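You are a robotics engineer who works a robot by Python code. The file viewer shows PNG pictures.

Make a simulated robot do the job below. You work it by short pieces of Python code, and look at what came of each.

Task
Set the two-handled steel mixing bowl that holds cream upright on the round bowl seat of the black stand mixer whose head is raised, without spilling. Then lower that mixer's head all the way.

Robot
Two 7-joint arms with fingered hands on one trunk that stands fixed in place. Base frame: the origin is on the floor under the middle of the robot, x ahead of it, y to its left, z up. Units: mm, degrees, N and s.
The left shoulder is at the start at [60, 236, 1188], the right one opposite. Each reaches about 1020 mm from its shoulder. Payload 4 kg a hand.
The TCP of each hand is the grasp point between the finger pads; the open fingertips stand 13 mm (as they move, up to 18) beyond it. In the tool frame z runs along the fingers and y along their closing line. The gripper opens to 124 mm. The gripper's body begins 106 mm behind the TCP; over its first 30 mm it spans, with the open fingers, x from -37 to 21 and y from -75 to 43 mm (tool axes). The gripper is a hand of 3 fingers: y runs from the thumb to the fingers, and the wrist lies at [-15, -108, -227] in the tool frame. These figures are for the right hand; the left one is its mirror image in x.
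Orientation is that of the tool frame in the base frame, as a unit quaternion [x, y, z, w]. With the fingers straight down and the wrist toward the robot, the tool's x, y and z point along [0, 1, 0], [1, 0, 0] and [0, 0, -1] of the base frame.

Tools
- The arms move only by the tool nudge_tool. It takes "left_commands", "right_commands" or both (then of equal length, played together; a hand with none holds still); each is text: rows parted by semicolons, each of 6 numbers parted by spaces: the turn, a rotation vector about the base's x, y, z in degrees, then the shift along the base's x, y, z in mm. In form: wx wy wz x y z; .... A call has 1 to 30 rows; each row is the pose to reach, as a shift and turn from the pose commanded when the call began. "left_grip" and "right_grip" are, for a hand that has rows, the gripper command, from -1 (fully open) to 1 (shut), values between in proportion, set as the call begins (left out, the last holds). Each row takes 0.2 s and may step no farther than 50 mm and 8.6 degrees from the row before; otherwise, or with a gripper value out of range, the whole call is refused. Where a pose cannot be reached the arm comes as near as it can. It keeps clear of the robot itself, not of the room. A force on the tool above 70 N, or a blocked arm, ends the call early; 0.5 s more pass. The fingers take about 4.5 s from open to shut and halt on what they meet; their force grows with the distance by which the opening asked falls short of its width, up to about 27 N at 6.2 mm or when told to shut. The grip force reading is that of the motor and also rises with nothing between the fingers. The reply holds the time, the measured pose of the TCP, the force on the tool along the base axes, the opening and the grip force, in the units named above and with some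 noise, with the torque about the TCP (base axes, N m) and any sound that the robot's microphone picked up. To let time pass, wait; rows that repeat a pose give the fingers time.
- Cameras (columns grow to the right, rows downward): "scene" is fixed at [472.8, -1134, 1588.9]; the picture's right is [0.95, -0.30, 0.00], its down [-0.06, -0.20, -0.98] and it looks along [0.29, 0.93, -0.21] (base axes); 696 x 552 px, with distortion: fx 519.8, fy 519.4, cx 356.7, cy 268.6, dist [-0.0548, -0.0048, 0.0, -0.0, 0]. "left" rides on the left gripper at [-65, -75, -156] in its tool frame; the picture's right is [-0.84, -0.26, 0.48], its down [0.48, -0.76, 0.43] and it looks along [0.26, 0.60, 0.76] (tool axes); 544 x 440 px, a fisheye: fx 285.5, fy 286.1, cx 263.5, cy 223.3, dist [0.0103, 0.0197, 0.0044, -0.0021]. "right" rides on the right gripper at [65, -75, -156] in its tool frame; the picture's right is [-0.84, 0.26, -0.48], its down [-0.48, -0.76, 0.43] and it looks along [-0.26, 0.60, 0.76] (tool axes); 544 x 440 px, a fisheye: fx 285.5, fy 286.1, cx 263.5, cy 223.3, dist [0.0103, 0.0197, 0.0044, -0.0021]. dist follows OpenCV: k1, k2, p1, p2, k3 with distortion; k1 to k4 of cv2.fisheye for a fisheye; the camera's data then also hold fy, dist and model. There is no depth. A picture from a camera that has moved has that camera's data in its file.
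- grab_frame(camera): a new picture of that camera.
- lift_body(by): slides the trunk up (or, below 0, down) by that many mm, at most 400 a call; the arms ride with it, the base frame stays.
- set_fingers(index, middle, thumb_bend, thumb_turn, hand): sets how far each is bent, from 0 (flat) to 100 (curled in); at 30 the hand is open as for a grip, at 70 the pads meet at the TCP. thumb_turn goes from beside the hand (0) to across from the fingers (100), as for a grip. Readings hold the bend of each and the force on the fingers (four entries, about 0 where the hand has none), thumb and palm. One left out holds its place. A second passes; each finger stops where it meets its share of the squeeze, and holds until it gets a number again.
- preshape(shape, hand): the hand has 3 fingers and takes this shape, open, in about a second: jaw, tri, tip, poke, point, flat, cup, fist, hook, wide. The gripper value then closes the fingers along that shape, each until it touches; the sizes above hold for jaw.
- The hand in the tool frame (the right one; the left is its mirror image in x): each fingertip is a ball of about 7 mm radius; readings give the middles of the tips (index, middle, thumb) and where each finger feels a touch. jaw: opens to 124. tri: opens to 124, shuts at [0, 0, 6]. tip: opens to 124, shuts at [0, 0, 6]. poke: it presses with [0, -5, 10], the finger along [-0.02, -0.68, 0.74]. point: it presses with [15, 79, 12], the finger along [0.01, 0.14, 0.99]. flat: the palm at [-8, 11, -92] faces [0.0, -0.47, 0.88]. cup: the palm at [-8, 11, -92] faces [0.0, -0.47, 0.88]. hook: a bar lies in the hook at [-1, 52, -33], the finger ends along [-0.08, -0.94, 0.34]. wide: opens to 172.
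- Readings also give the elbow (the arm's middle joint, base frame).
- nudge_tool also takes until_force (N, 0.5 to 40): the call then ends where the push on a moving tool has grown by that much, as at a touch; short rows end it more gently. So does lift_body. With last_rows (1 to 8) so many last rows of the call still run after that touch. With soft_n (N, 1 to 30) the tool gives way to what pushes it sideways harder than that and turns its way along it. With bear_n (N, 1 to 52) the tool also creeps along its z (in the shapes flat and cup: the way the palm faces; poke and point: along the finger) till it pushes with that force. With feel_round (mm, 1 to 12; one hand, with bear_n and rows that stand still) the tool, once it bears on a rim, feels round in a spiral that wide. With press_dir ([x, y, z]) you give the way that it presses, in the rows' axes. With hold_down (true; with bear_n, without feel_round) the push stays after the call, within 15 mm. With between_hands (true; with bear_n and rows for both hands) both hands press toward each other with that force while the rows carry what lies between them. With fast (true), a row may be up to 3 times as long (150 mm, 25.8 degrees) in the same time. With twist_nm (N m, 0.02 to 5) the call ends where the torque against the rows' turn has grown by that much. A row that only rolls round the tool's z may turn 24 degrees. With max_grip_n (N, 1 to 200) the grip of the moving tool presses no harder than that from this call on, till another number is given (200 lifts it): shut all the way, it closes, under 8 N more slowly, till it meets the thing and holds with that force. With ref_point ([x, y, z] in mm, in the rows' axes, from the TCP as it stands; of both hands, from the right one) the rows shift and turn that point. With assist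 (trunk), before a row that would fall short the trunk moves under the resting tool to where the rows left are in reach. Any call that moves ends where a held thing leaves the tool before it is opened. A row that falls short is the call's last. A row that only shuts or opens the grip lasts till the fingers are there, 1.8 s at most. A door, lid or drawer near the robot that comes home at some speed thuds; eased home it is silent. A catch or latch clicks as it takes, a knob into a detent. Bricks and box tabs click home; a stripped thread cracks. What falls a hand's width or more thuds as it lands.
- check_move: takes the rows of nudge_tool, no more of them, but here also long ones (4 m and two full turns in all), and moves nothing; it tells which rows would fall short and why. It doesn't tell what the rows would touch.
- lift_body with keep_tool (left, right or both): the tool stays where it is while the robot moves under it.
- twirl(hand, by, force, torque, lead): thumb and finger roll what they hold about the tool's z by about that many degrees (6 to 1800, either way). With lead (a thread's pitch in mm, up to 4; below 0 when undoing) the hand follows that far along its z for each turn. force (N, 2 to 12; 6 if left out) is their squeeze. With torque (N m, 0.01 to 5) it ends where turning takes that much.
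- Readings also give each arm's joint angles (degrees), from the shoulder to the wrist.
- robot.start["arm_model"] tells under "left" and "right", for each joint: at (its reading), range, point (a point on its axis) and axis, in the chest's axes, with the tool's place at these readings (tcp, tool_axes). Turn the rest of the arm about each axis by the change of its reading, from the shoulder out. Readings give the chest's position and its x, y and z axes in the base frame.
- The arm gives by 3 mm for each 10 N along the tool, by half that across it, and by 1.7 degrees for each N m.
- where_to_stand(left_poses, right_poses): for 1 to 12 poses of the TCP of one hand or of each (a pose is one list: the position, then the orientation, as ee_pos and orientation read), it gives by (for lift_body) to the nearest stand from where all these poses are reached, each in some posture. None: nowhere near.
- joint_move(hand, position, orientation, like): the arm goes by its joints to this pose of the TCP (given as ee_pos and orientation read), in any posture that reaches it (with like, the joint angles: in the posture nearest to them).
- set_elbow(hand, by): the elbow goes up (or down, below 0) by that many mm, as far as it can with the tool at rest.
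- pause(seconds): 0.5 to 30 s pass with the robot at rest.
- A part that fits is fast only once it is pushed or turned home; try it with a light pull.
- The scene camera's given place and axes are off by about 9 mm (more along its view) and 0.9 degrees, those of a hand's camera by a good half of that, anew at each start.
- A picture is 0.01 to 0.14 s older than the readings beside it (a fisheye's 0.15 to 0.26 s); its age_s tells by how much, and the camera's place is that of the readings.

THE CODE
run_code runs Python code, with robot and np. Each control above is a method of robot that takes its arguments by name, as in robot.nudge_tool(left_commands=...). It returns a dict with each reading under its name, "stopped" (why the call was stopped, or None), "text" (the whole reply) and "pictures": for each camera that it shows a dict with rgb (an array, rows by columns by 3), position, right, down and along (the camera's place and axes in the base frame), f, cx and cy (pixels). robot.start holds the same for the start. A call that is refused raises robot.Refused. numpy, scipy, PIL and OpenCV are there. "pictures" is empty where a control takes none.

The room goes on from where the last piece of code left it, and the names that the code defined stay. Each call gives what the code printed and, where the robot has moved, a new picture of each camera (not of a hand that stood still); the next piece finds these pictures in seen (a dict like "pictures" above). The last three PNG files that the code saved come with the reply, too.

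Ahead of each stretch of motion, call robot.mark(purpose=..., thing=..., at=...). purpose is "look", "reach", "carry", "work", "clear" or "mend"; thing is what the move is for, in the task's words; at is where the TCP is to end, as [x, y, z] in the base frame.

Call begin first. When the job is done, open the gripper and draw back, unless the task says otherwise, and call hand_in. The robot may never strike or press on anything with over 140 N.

Request:
begin()

```text
The code runs in /workdir/runs/start0.
time_s: 0.0
left_ee_pos: [394.6, 198.0, 1687.9]
left_orientation: [0.707, 0.707, -0.001, 0.0]
left_contact_force: [-0.8, -0.2, 0.1]
left_torque: [-0.02, -0.01, 0.01]
left_width: 123.3
left_grip_force: 0.1
left_shape: jaw
left_bend: [30.0, 30.0, 30.0, 98.0]
left_finger forces: [0.0, 0.0, 0.0, 0.1, 0.0, 0.1]
left_fingertips: [[-7.6, 68.6, 4.9], [9.0, 68.7, 5.6], [-0.2, -68.6, 1.6]]
left_joint angles: [95.4, -24.6, 85.4, 31.4, 10.1, 109.8, -1.3]
left_elbow: [115.6, 211.9, 1585.1]
right_ee_pos: [388.7, -207.3, 1654.6]
right_orientation: [0.707, 0.708, 0.0, -0.001]
right_contact_force: [-0.5, -0.1, -0.1]
right_torque: [0.01, 0.01, -0.02]
right_width: 123.7
right_grip_force: 0.0
right_shape: jaw
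right_bend: [30.0, 30.0, 30.0, 98.0]
right_finger forces: [0.0, 0.0, 0.0, 0.0, 0.0, 0.0]
right_fingertips: [[8.3, 69.0, 5.5], [-8.5, 69.4, 4.9], [-0.5, -69.1, 1.8]]
right_joint angles: [73.5, -25.0, 68.1, 51.2, 6.7, 99.1, -2.4]
right_elbow: [52.0, -215.9, 1585.7]
trunk travel left (down, up): [-551.0, 39.0]
chest position: [0.5, -0.4, 1187.0]
chest axes: [[1.0, 0.0004, -0.0007], [-0.0004, 1.0, 0.0], [0.0007, 0.0, 1.0]]
at 0 s; pictures: scene, right, left
```

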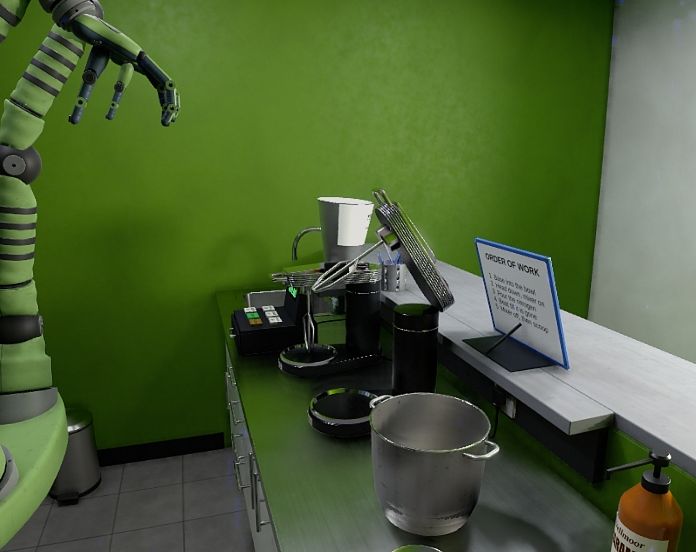

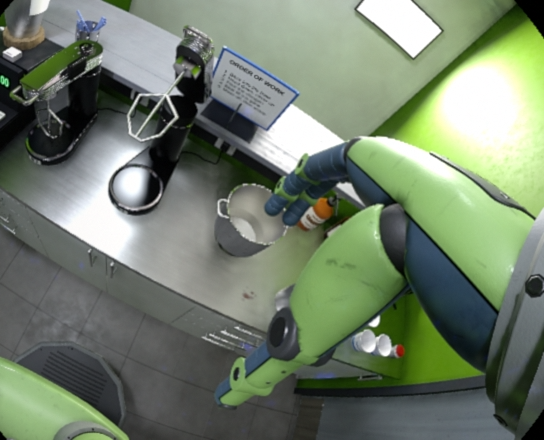

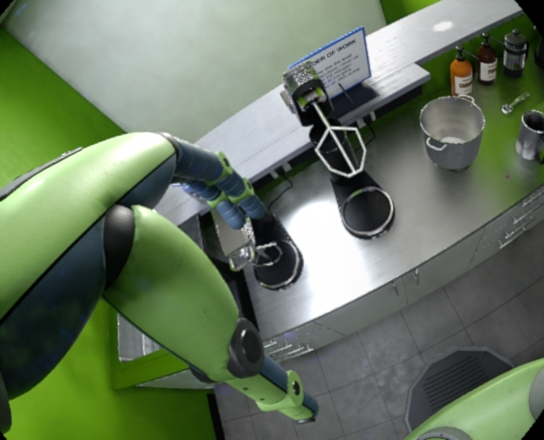

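```python
from PIL import Image
import cv2, json
S=robot.start
print(S.keys())
for k,p in S['pictures'].items():
    print(k,{a:(b if a!='rgb' else b.shape) for a,b in p.items()})
print(S['arm_model'])
P0=S['pictures']
def crop(p,box,s,name):
    im=Image.fromarray(p['rgb'] if isinstance(p,dict) else p).crop(box)
    im=im.resize((im.width*s,im.height*s),Image.BICUBIC); im.save(name)
crop(P0['scene'],(260,170,580,552),3,'a.png')
crop(P0['right'],(90,10,350,290),4,'b.png')
crop(P0['left'],(270,20,544,260),4,'c.png')
```

```text
dict_keys(['stopped', 'text', 'time_s', 'left_ee_pos', 'left_orientation', 'left_contact_force', 'left_torque', 'left_width', 'left_grip_force', 'left_shape', 'left_bend', 'left_finger forces', 'left_fingertips', 'left_joint angles', 'left_elbow', 'right_ee_pos', 'right_orientation', 'right_contact_force', 'right_torque', 'right_width', 'right_grip_force', 'right_shape', 'right_bend', 'right_finger forces', 'right_fingertips', 'right_joint angles', 'right_elbow', 'trunk travel left (down, up)', 'chest position', 'chest axes', 'pictures', 'arm_model'])
scene {'position': array([  472.8, -1134. ,  1588.9]), 'right': array([ 0.954 , -0.2998,  0.    ]), 'down': array([-0.0633, -0.2015, -0.9774]), 'along': array([ 0.293 ,  0.9325, -0.2112]), 'f': 519.8, 'cx': 356.7, 'cy': 268.6, 'fy': 519.4, 'dist': array([-0.0548, -0.0048,  0.    , -0.    ,  0.    ]), 'model': 'radial', 'age_s': 0.11, 'rgb': (552, 696, 3)}
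right {'position': array([ 314.1, -142.6, 1808.4]), 'right': array([ 0.2579, -0.837 ,  0.4827]), 'down': array([-0.7602, -0.4841, -0.4332]), 'along': array([ 0.5963, -0.2552, -0.7612]), 'f': 285.5, 'cx': 263.5, 'cy': 223.3, 'fy': 286.1, 'dist': array([ 0.0103,  0.0197,  0.0044, -0.0021]), 'model': 'fisheye', 'age_s': 0.214, 'rgb': (440, 544, 3)}
left {'position': array([ 318.8,  131. , 1843.1]), 'right': array([-0.2565, -0.837 , -0.4834]), 'down': array([-0.759 ,  0.484 , -0.4353]), 'along': array([ 0.5984,  0.2553, -0.7594]), 'f': 285.5, 'cx': 263.5, 'cy': 223.3, 'fy': 286.1, 'dist': array([ 0.0103,  0.0197,  0.0044, -0.0021]), 'model': 'fisheye', 'age_s': 0.233, 'rgb': (440, 544, 3)}
{'left': {'at': [95.43, -24.57, 85.43, 31.44, 10.1, 109.75, -1.33], 'range': [[-129.0, 129.0], [-84.0, 118.0], [-147.0, 147.0], [2.0, 147.0], [-164.0, 164.0], [-115.0, 115.0], [-172.0, 172.0]], 'point': [[59.3, 176.6, -161.3], [59.1, 235.6, 0.3], [63.8, 226.4, 119.2], [113.2, 211.6, 395.4], [146.0, 207.0, 516.2], [284.1, 212.5, 727.5], [326.3, 212.5, 671.7]], 'axis': [[-0.0007, 0.3429, 0.9394], [-0.9956, -0.0888, 0.0317], [-0.0386, 0.077, -0.9963], [-0.1652, 0.9828, 0.0824], [-0.5469, -0.0218, -0.8369], [-0.0187, 0.9997, -0.0137], [-0.6029, -0.0003, 0.7978]], 'slides': [False, False, False, False, False, False, False], 'tcp': [392.0, 197.4, 501.0], 'tool_axes': [[-0.0002, 1.0, 0.0003], [1.0, 0.0002, 0.0013], [0.0013, 0.0003, -1.0]]}, 'right': {'at': [73.47, -25.02, 68.13, 51.22, 6.75, 99.06, -2.44], 'range': [[-129.0, 129.0], [-84.0, 118.0], [-147.0, 147.0], [2.0, 147.0], [-164.0, 164.0], [-115.0, 115.0], [-172.0, 172.0]], 'point': [[59.3, -176.6, -161.3], [59.1, -235.6, 0.3], [44.7, -227.2, 118.4], [49.7, -212.0, 399.0], [104.1, -212.1, 511.8], [279.0, -222.7, 693.7], [321.2, -222.6, 637.8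]], 'axis': [[0.0007, 0.3429, -0.9394], [0.9586, 0.2673, 0.0983], [-0.1211, 0.0701, 0.9902], [0.1179, 0.9915, -0.0558], [0.6925, -0.0418, 0.7202], [0.0335, 0.9991, 0.0258], [0.6026, 0.0004, -0.7981]], 'slides': [False, False, False, False, False, False, False], 'tcp': [386.8, -207.5, 467.1], 'tool_axes': [[-0.0005, 1.0, 0.0002], [1.0, 0.0005, 0.0009], [0.0009, 0.0002, -1.0]]}}
at 0 s; pictures: a.png, b.png, c.png
```

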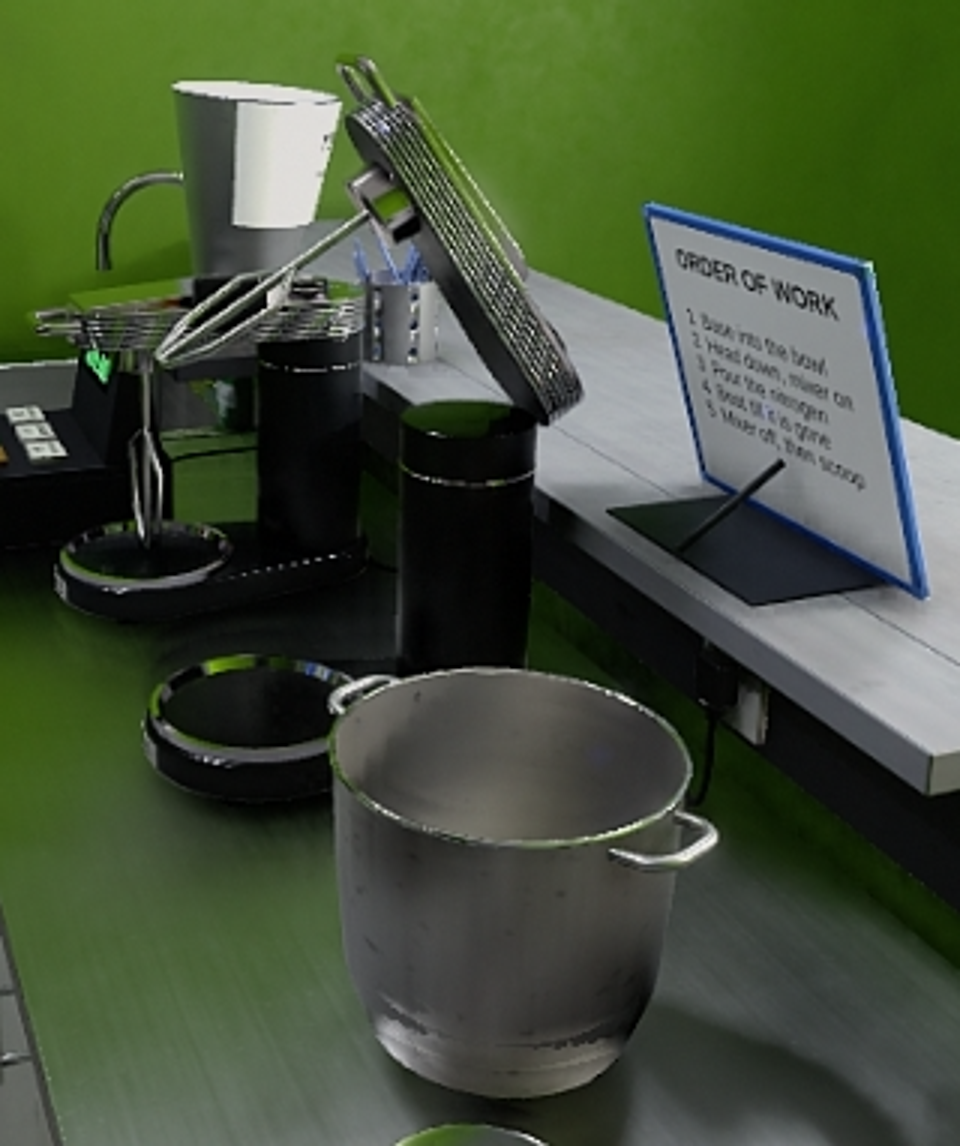

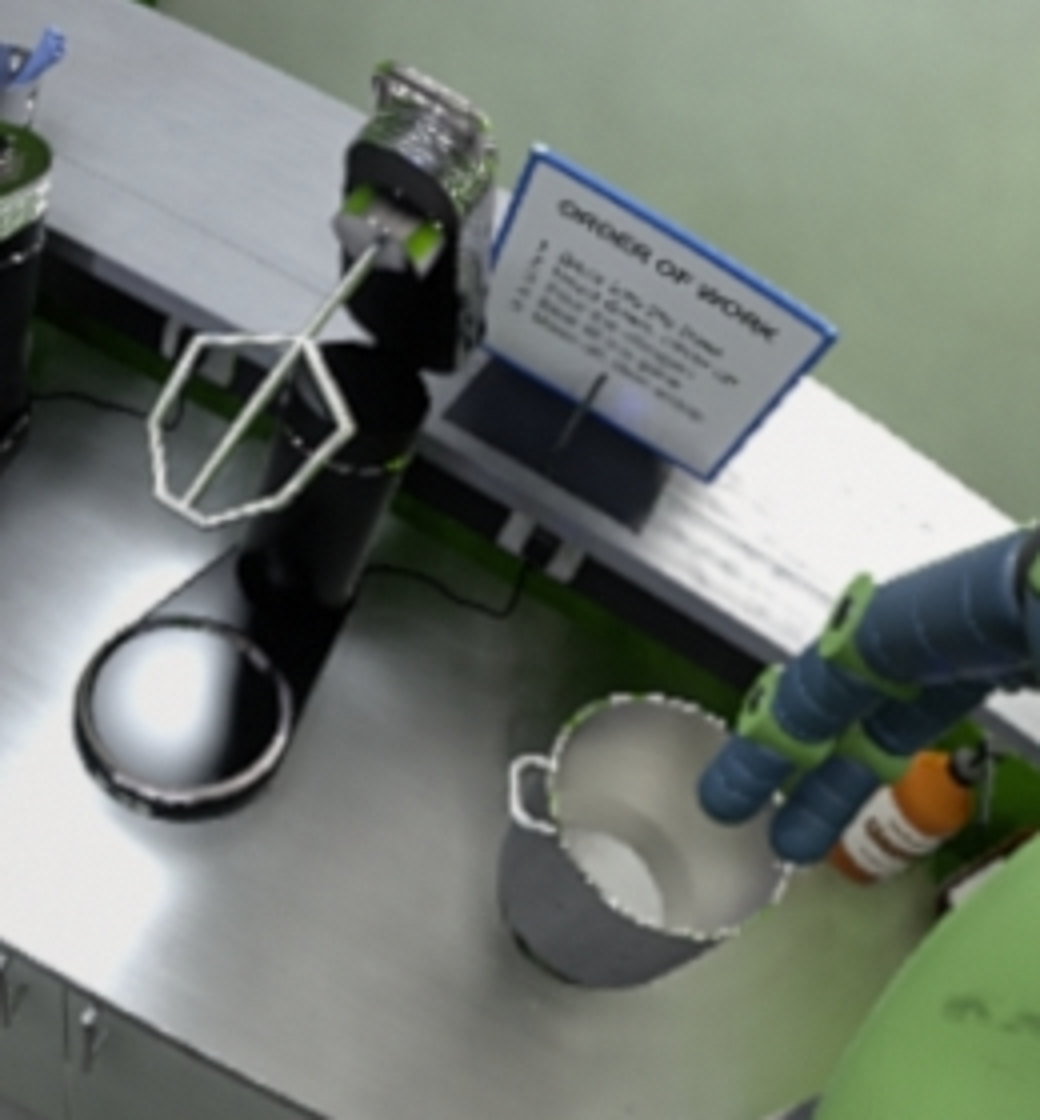

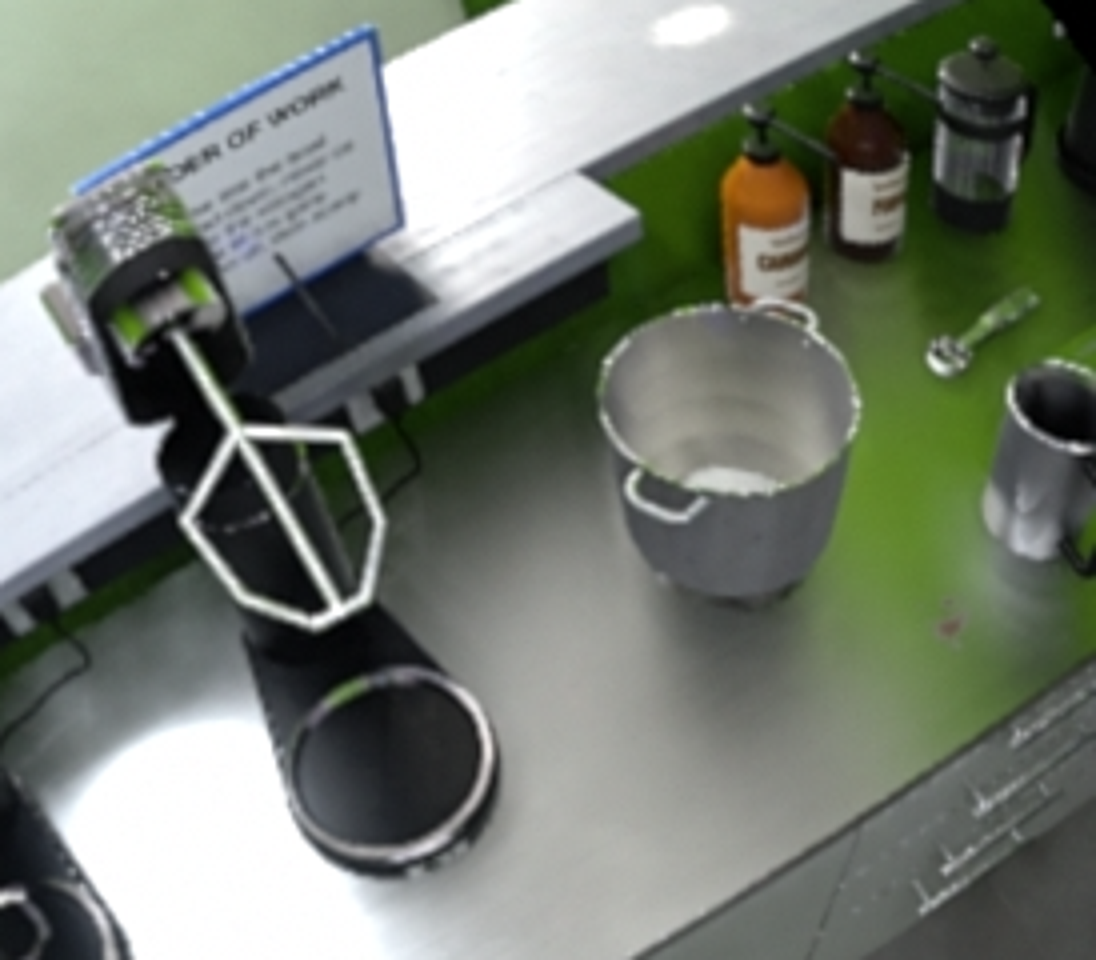

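```python
from scipy.spatial.transform import Rotation as Rot
from scipy.optimize import least_squares
np.set_printoptions(precision=1,suppress=True,linewidth=160)
def Kmat(p): return np.array([[p['f'],0,p['cx']],[0,p['fy'],p['cy']],[0,0,1.]])
def Rc(p): return np.array([p['right'],p['down'],p['along']])
def ray(p,uv):
    uv=np.array(uv,float).reshape(-1,1,2)
    if p['model']=='fisheye': n=cv2.fisheye.undistortPoints(uv,Kmat(p),np.array(p['dist'],float))
    else: n=cv2.undistortPoints(uv,Kmat(p),np.array(p['dist'],float))
    n=n.reshape(-1,2); d=np.c_[n,np.ones(len(n))]@Rc(p)
    d/=np.linalg.norm(d,axis=1)[:,None]
    return d[0] if len(d)==1 else d
def proj(p,X):
    X=np.array(X,float).reshape(-1,3); c=(X-p['position'])@Rc(p).T
    k=p['dist']
    if p['model']=='fisheye':
        r=np.hypot(c[:,0],c[:,1]); th=np.arctan2(r,c[:,2])
        td=th*(1+k[0]*th**2+k[1]*th**4+k[2]*th**6+k[3]*th**8)
        x=c[:,0]/np.maximum(r,1e-9)*td; y=c[:,1]/np.maximum(r,1e-9)*td
    else:
        x=c[:,0]/c[:,2]; y=c[:,1]/c[:,2]; r2=x*x+y*y; s=1+k[0]*r2+k[1]*r2*r2; x=x*s;y=y*s
    o=np.c_[x*p['f']+p['cx'],y*p['fy']+p['cy']]
    return o[0] if len(o)==1 else o
def tri(obs):
    A=np.zeros((3,3));b=np.zeros(3)
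    for p,uv in obs:
        d=ray(p,uv);M=np.eye(3)-np.outer(d,d);A+=M;b+=M@p['position']
    X=np.linalg.solve(A,b)
    return X,[np.round(proj(p,X)-uv,1) for p,uv in obs]
def onz(p,uv,z):
    d=ray(p,uv); return p['position']+d*(z-p['position'][2])/d[2]
def un(box,s): return lambda x,y:(box[0]+(x+.5)/s-.5,box[1]+(y+.5)/s-.5)
a=un((260,170),3);b=un((90,10),4);c=un((270,20),4)
sc,ri,le=P0['scene'],P0['right'],P0['left']
F={'signTR':[(sc,a(868,264)),(ri,b(836,330)),(le,c(373,27))],
'signTL':[(sc,a(646,204)),(ri,b(538,148)),(le,c(76,188))],
'signBR':[(sc,a(925,598)),(ri,b(710,481)),(le,c(402,228))],
'beatertip':[(sc,a(158,360)),(ri,b(205,523)),(le,c(316,628))],
'beaterneck':[(sc,a(294,266)),(ri,b(302,338)),(le,c(238,432))],
'shaft':[(sc,a(367,215)),(ri,b(377,247)),(le,c(176,334))],
'seat':[(sc,a(255,705)),(ri,b(187,712)),(le,c(392,764))],
'handleL':[(sc,a(345,688)),(ri,b(515,790)),(le,c(657,511))],
'handleR':[(sc,a(697,853)),(le,c(788,305))],
'rim':[(sc,a(511,757)),(ri,b(672,816)),(le,c(729,398))],
'shelfcorner':[(sc,a(930,757)),(le,c(638,214))],
}
for k,v in F.items(): print(k,*tri(v))
```

```text
signTR [1169.3 -253.4 1392.4] [array([ 1.3, -3.3]), array([-0.2,  1.7]), array([-0.5,  1. ])]
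signTL [1162.8   31.2 1393.6] [array([ 2.1, -3.2]), array([-1.2,  0.4]), array([1.4, 1.5])]
signBR [1247.2 -254.6 1136.4] [array([ 2.3, -3.3]), array([-1.1,  1.6]), array([0. , 0.3])]
beatertip [ 749.9   57.1 1277.9] [array([ 6.1, -1.9]), array([-8.4, -0.8]), array([ 6.7, -1.3])]
beaterneck [ 855.    50.7 1353.7] [array([ 2.9, -3.3]), array([-1.6,  1.7]), array([1.3, 1.8])]
shaft [ 917.9   48.  1395.1] [array([ 3.4, -4.1]), array([-2.4,  1.5]), array([2. , 1.9])]
seat [821.2  47.3 970. ] [array([ 3.6, -2.4]), array([-1.7,  1.6]), array([1. , 0.6])]
handleL [ 808.1 -223.1 1119.3] [array([ 5.2, -4.7]), array([-1.3,  3.3]), array([0.3, 1.2])]
handleR [ 921.1 -470.4 1114. ] [array([ 3., -3.]), array([1. , 1.8])]
rim [ 867.9 -346.2 1119.2] [array([ 3.3, -3.7]), array([-0.2,  2.1]), array([-0.2,  1.1])]
shelfcorner [1098.6 -442.  1127. ] [array([ 2.4, -2.9]), array([0.8, 1.6])]
at 0 s; pictures: none, as the robot has not moved
```

```python
def avg(cam,n=8):
    fr=[robot.grab_frame(camera=cam) for i in range(n)]
    ps=[f['pictures'][cam] for f in fr]
    p=dict(ps[-1]); p['rgb']=np.clip(np.mean([q['rgb'].astype(float) for q in ps],0)+.5,0,255).astype(np.uint8)
    for k in ['position','right','down','along']: p[k]=np.mean([q[k] for q in ps],0)
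    return p
A0={k:avg(k) for k in ['scene','right','left']}
for k in A0: print(A0[k]['position'],A0[k]['along']*1000, P0[k]['along']*1000)
crop(A0['scene'],(0,0,696,552),2,'a.png')
crop(A0['right'],(0,0,544,440),3,'b.png')
crop(A0['left'],(0,0,544,440),3,'c.png')
```

```text
[  472.8 -1134.   1588.9] [ 293.   932.5 -211.2] [ 293.   932.5 -211.2]
[ 314.1 -142.6 1808.4] [ 596.3 -255.2 -761.2] [ 596.3 -255.2 -761.2]
[ 318.8  131.  1843.1] [ 598.4  255.3 -759.4] [ 598.4  255.3 -759.4]
at 0 s; pictures: a.png, b.png, c.png
```

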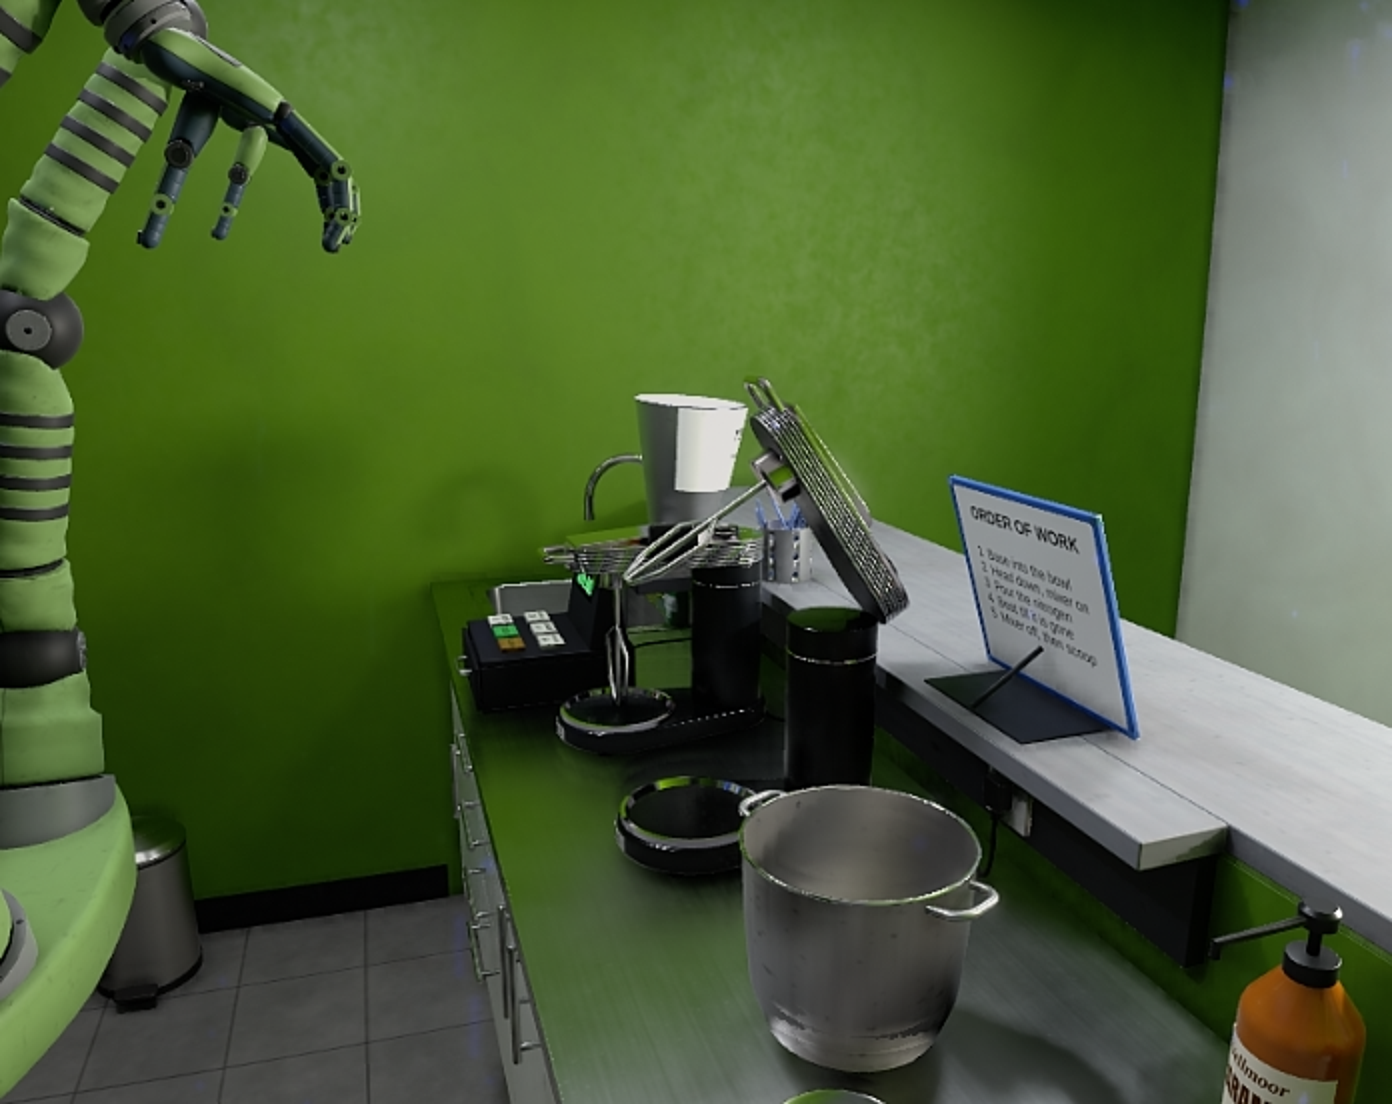

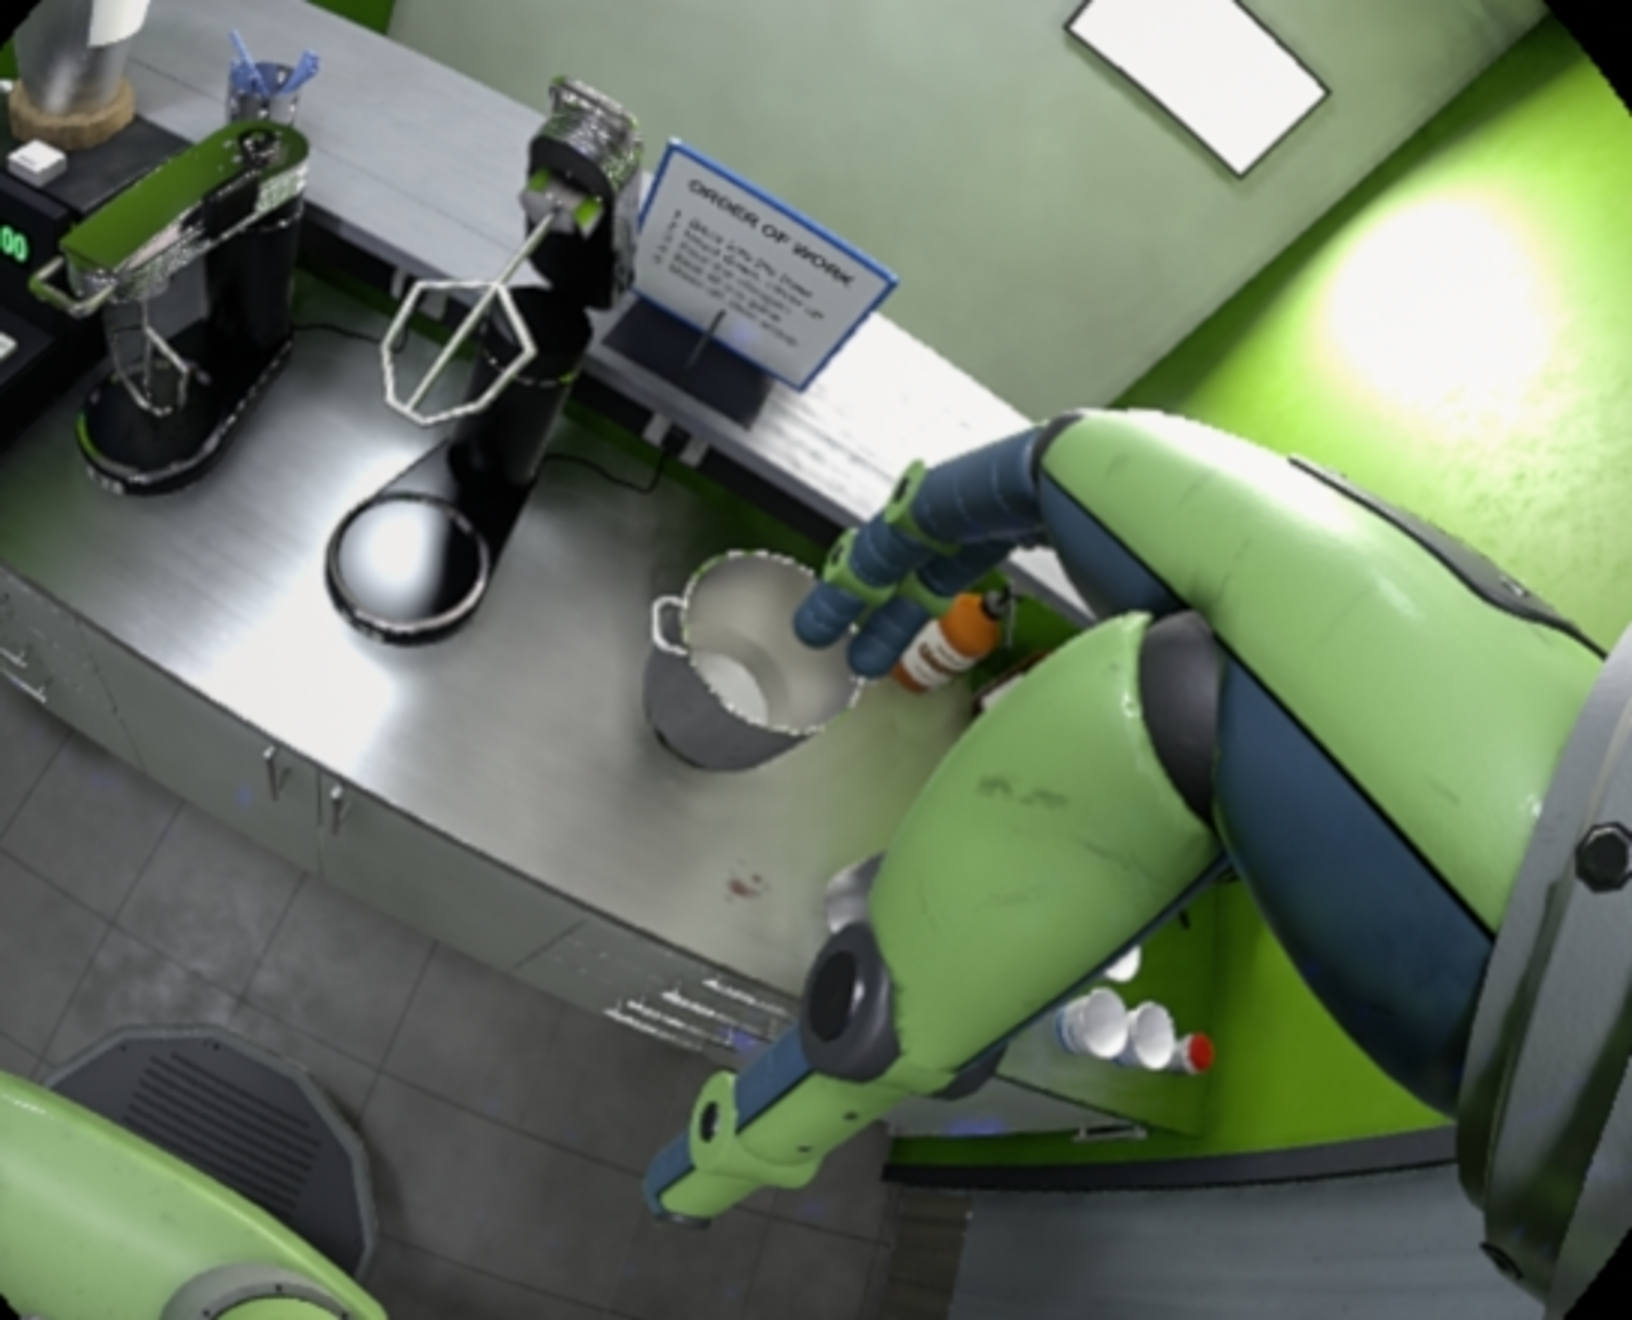

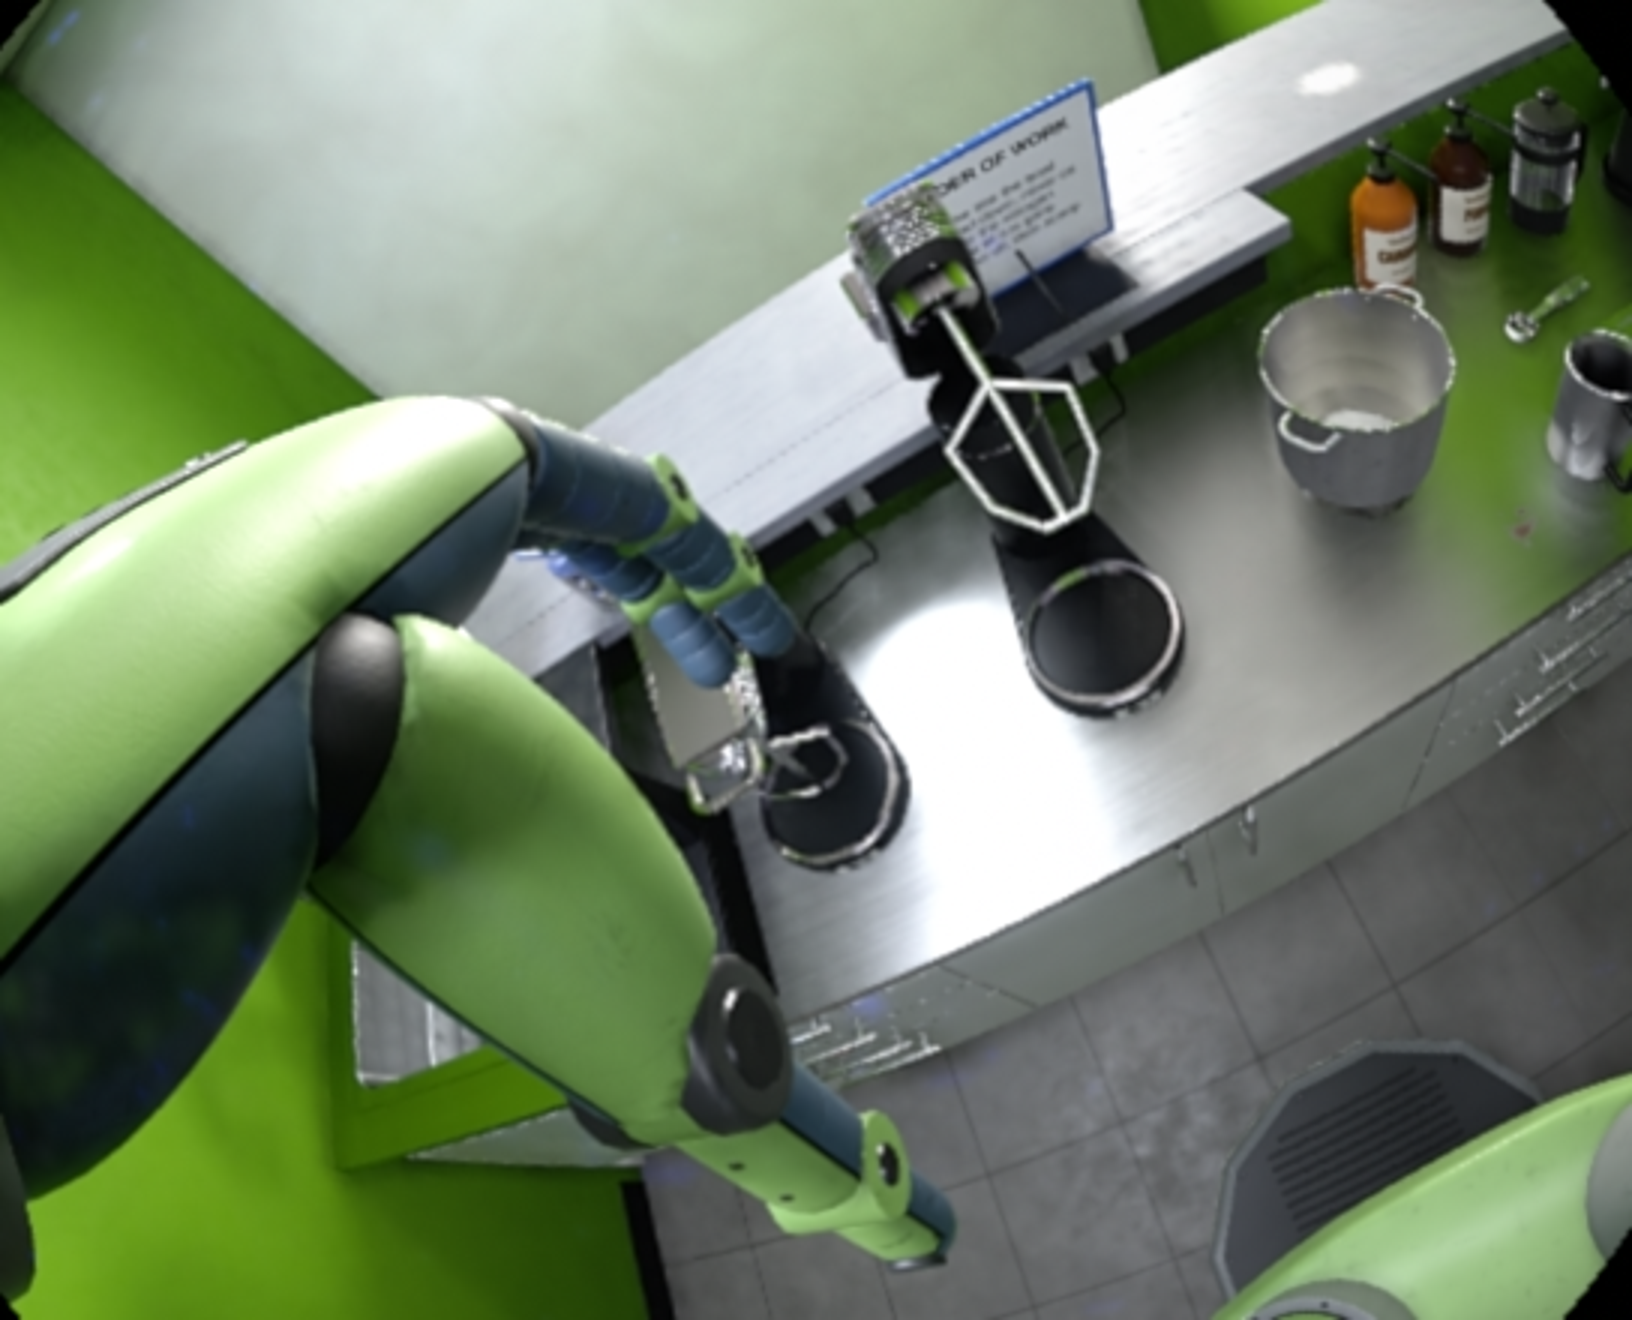

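```python
def cropg(p,box,s,name,g=0.6):
    im=(255*(p['rgb']/255.)**g).astype(np.uint8); crop(im,box,s,name)
cropg(A0['scene'],(265,180,465,340),7,'a.png')
cropg(A0['scene'],(295,375,515,552),6,'b.png')
cropg(A0['right'],(0,10,230,220),6,'c.png',.7)
```

```text
at 0 s; pictures: a.png, b.png, c.png
```

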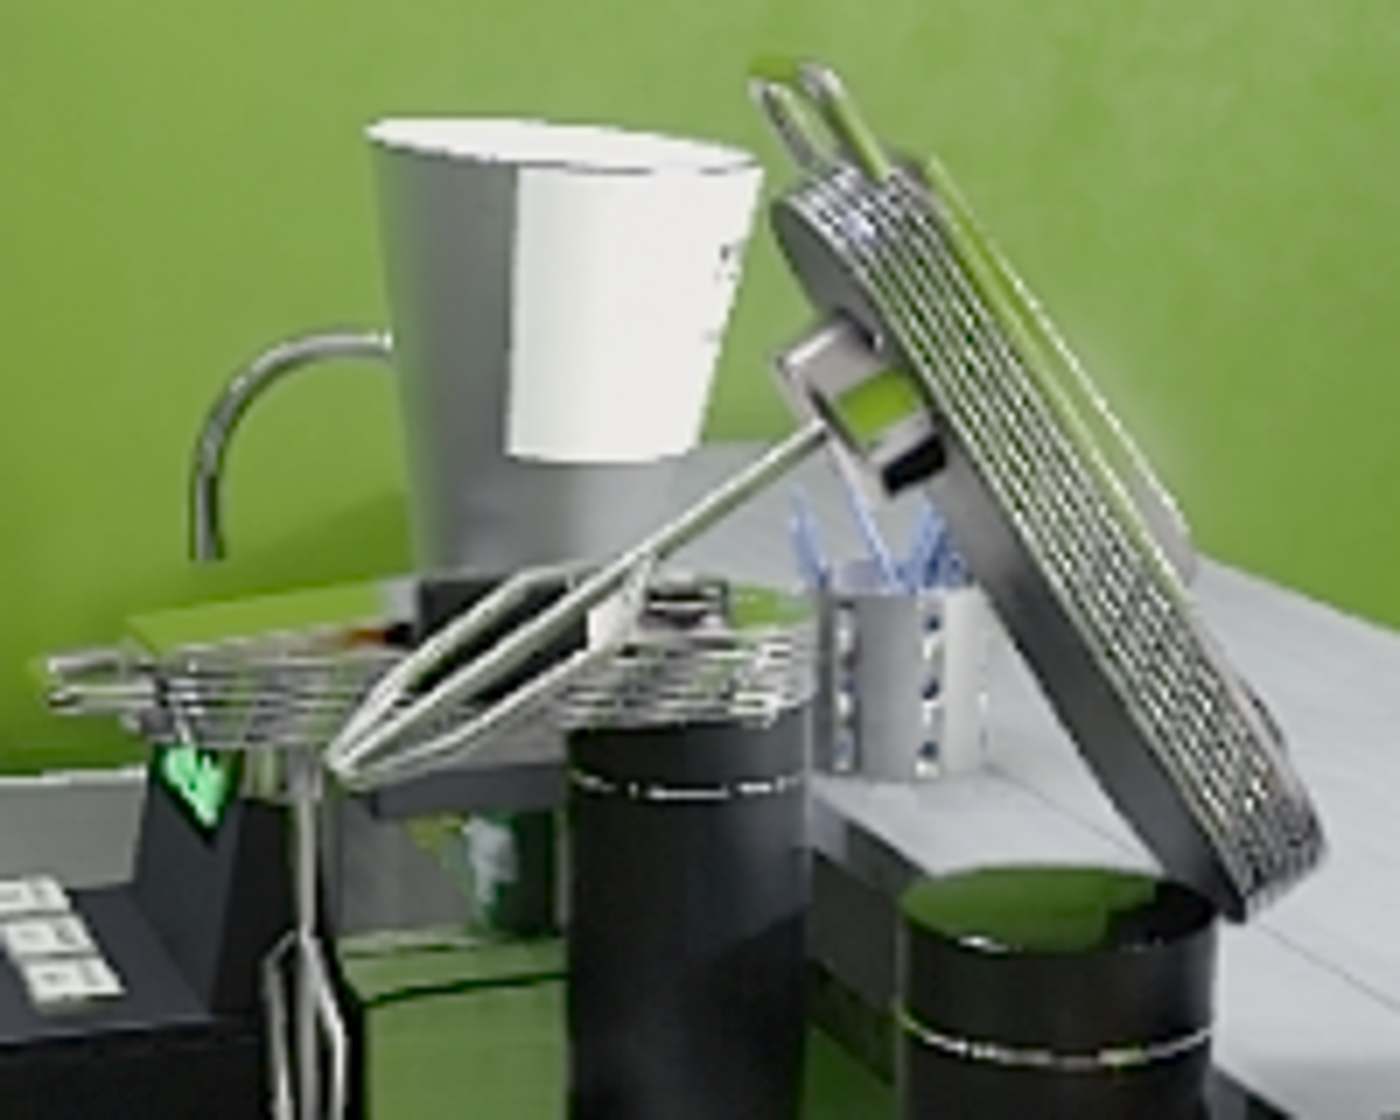

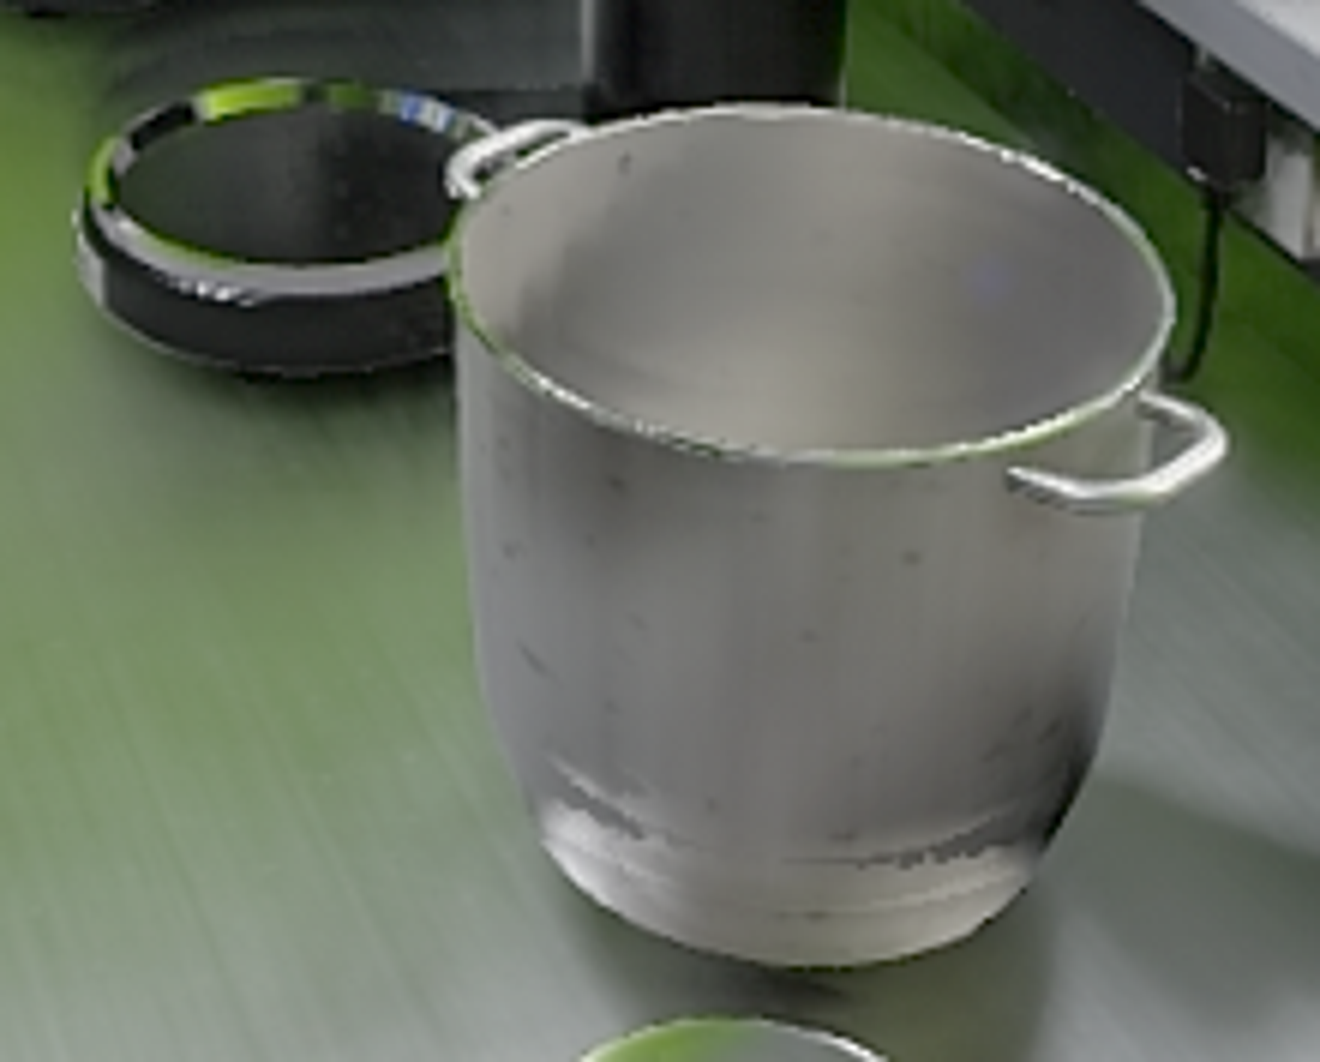

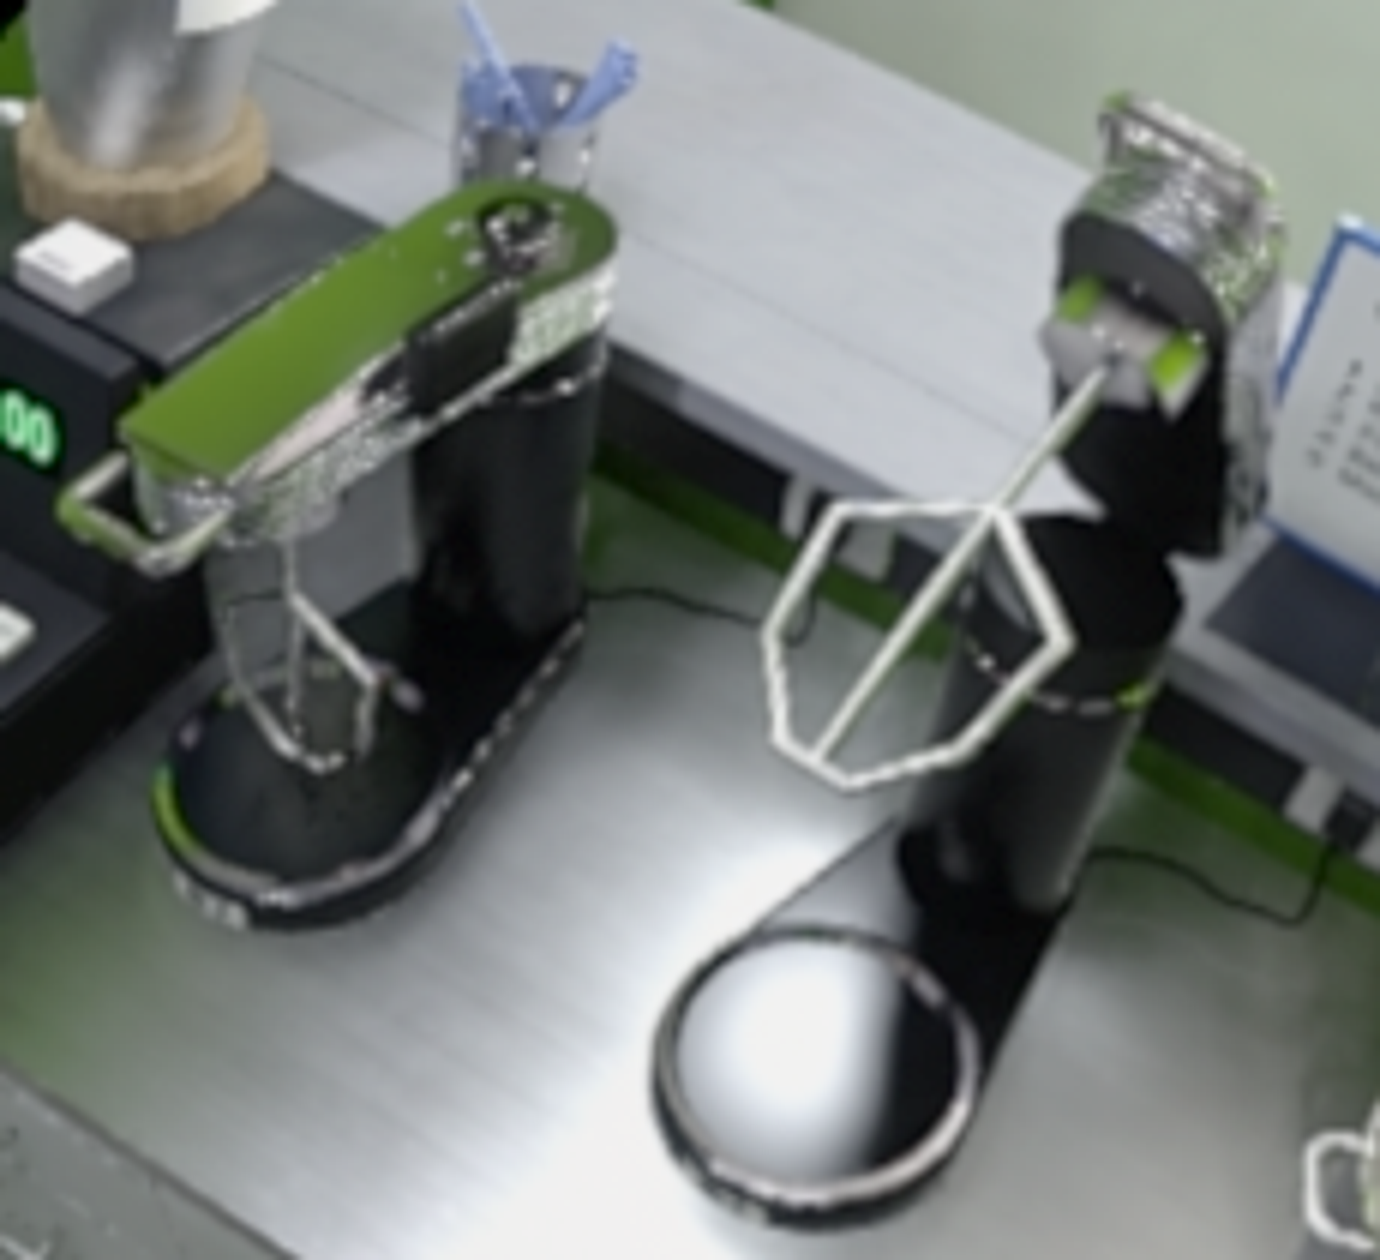

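```python
cropg(A0['left'],(400,40,544,190),8,'a.png',.8)
cropg(A0['left'],(200,40,410,300),5,'b.png',.8)
cropg(A0['right'],(200,170,345,310),8,'c.png',.8)
def toolR(q): return Rot.from_quat(q).as_matrix()
for h in ['left','right']:
    R=toolR(S[h+'_orientation']); T=np.array(S[h+'_ee_pos'])+np.array(S[h+'_fingertips'])@R.T
    print(h,T,(proj(sc,T)+.5)*2,(proj(P0[h],T)+.5)*3)
```

```text
left [[ 463.2  190.4 1682.9]
 [ 463.3  207.  1682.2]
 [ 326.   197.8 1686.4]] [[369.9 234.7]
 [370.2 236.4]
 [246.6 231.1]] [[ 756.3  628.7]
 [ 706.3  660.7]
 [ 888.8 1183.8]]
right [[ 457.7 -198.9 1649. ]
 [ 458.1 -215.7 1649.6]
 [ 319.6 -207.9 1652.9]] [[360.  242.4]
 [360.  240.3]
 [178.5 235.6]] [[ 819.9  621.6]
 [ 874.1  651.3]
 [ 688.7 1188.3]]
at 0 s; pictures: a.png, b.png, c.png
```

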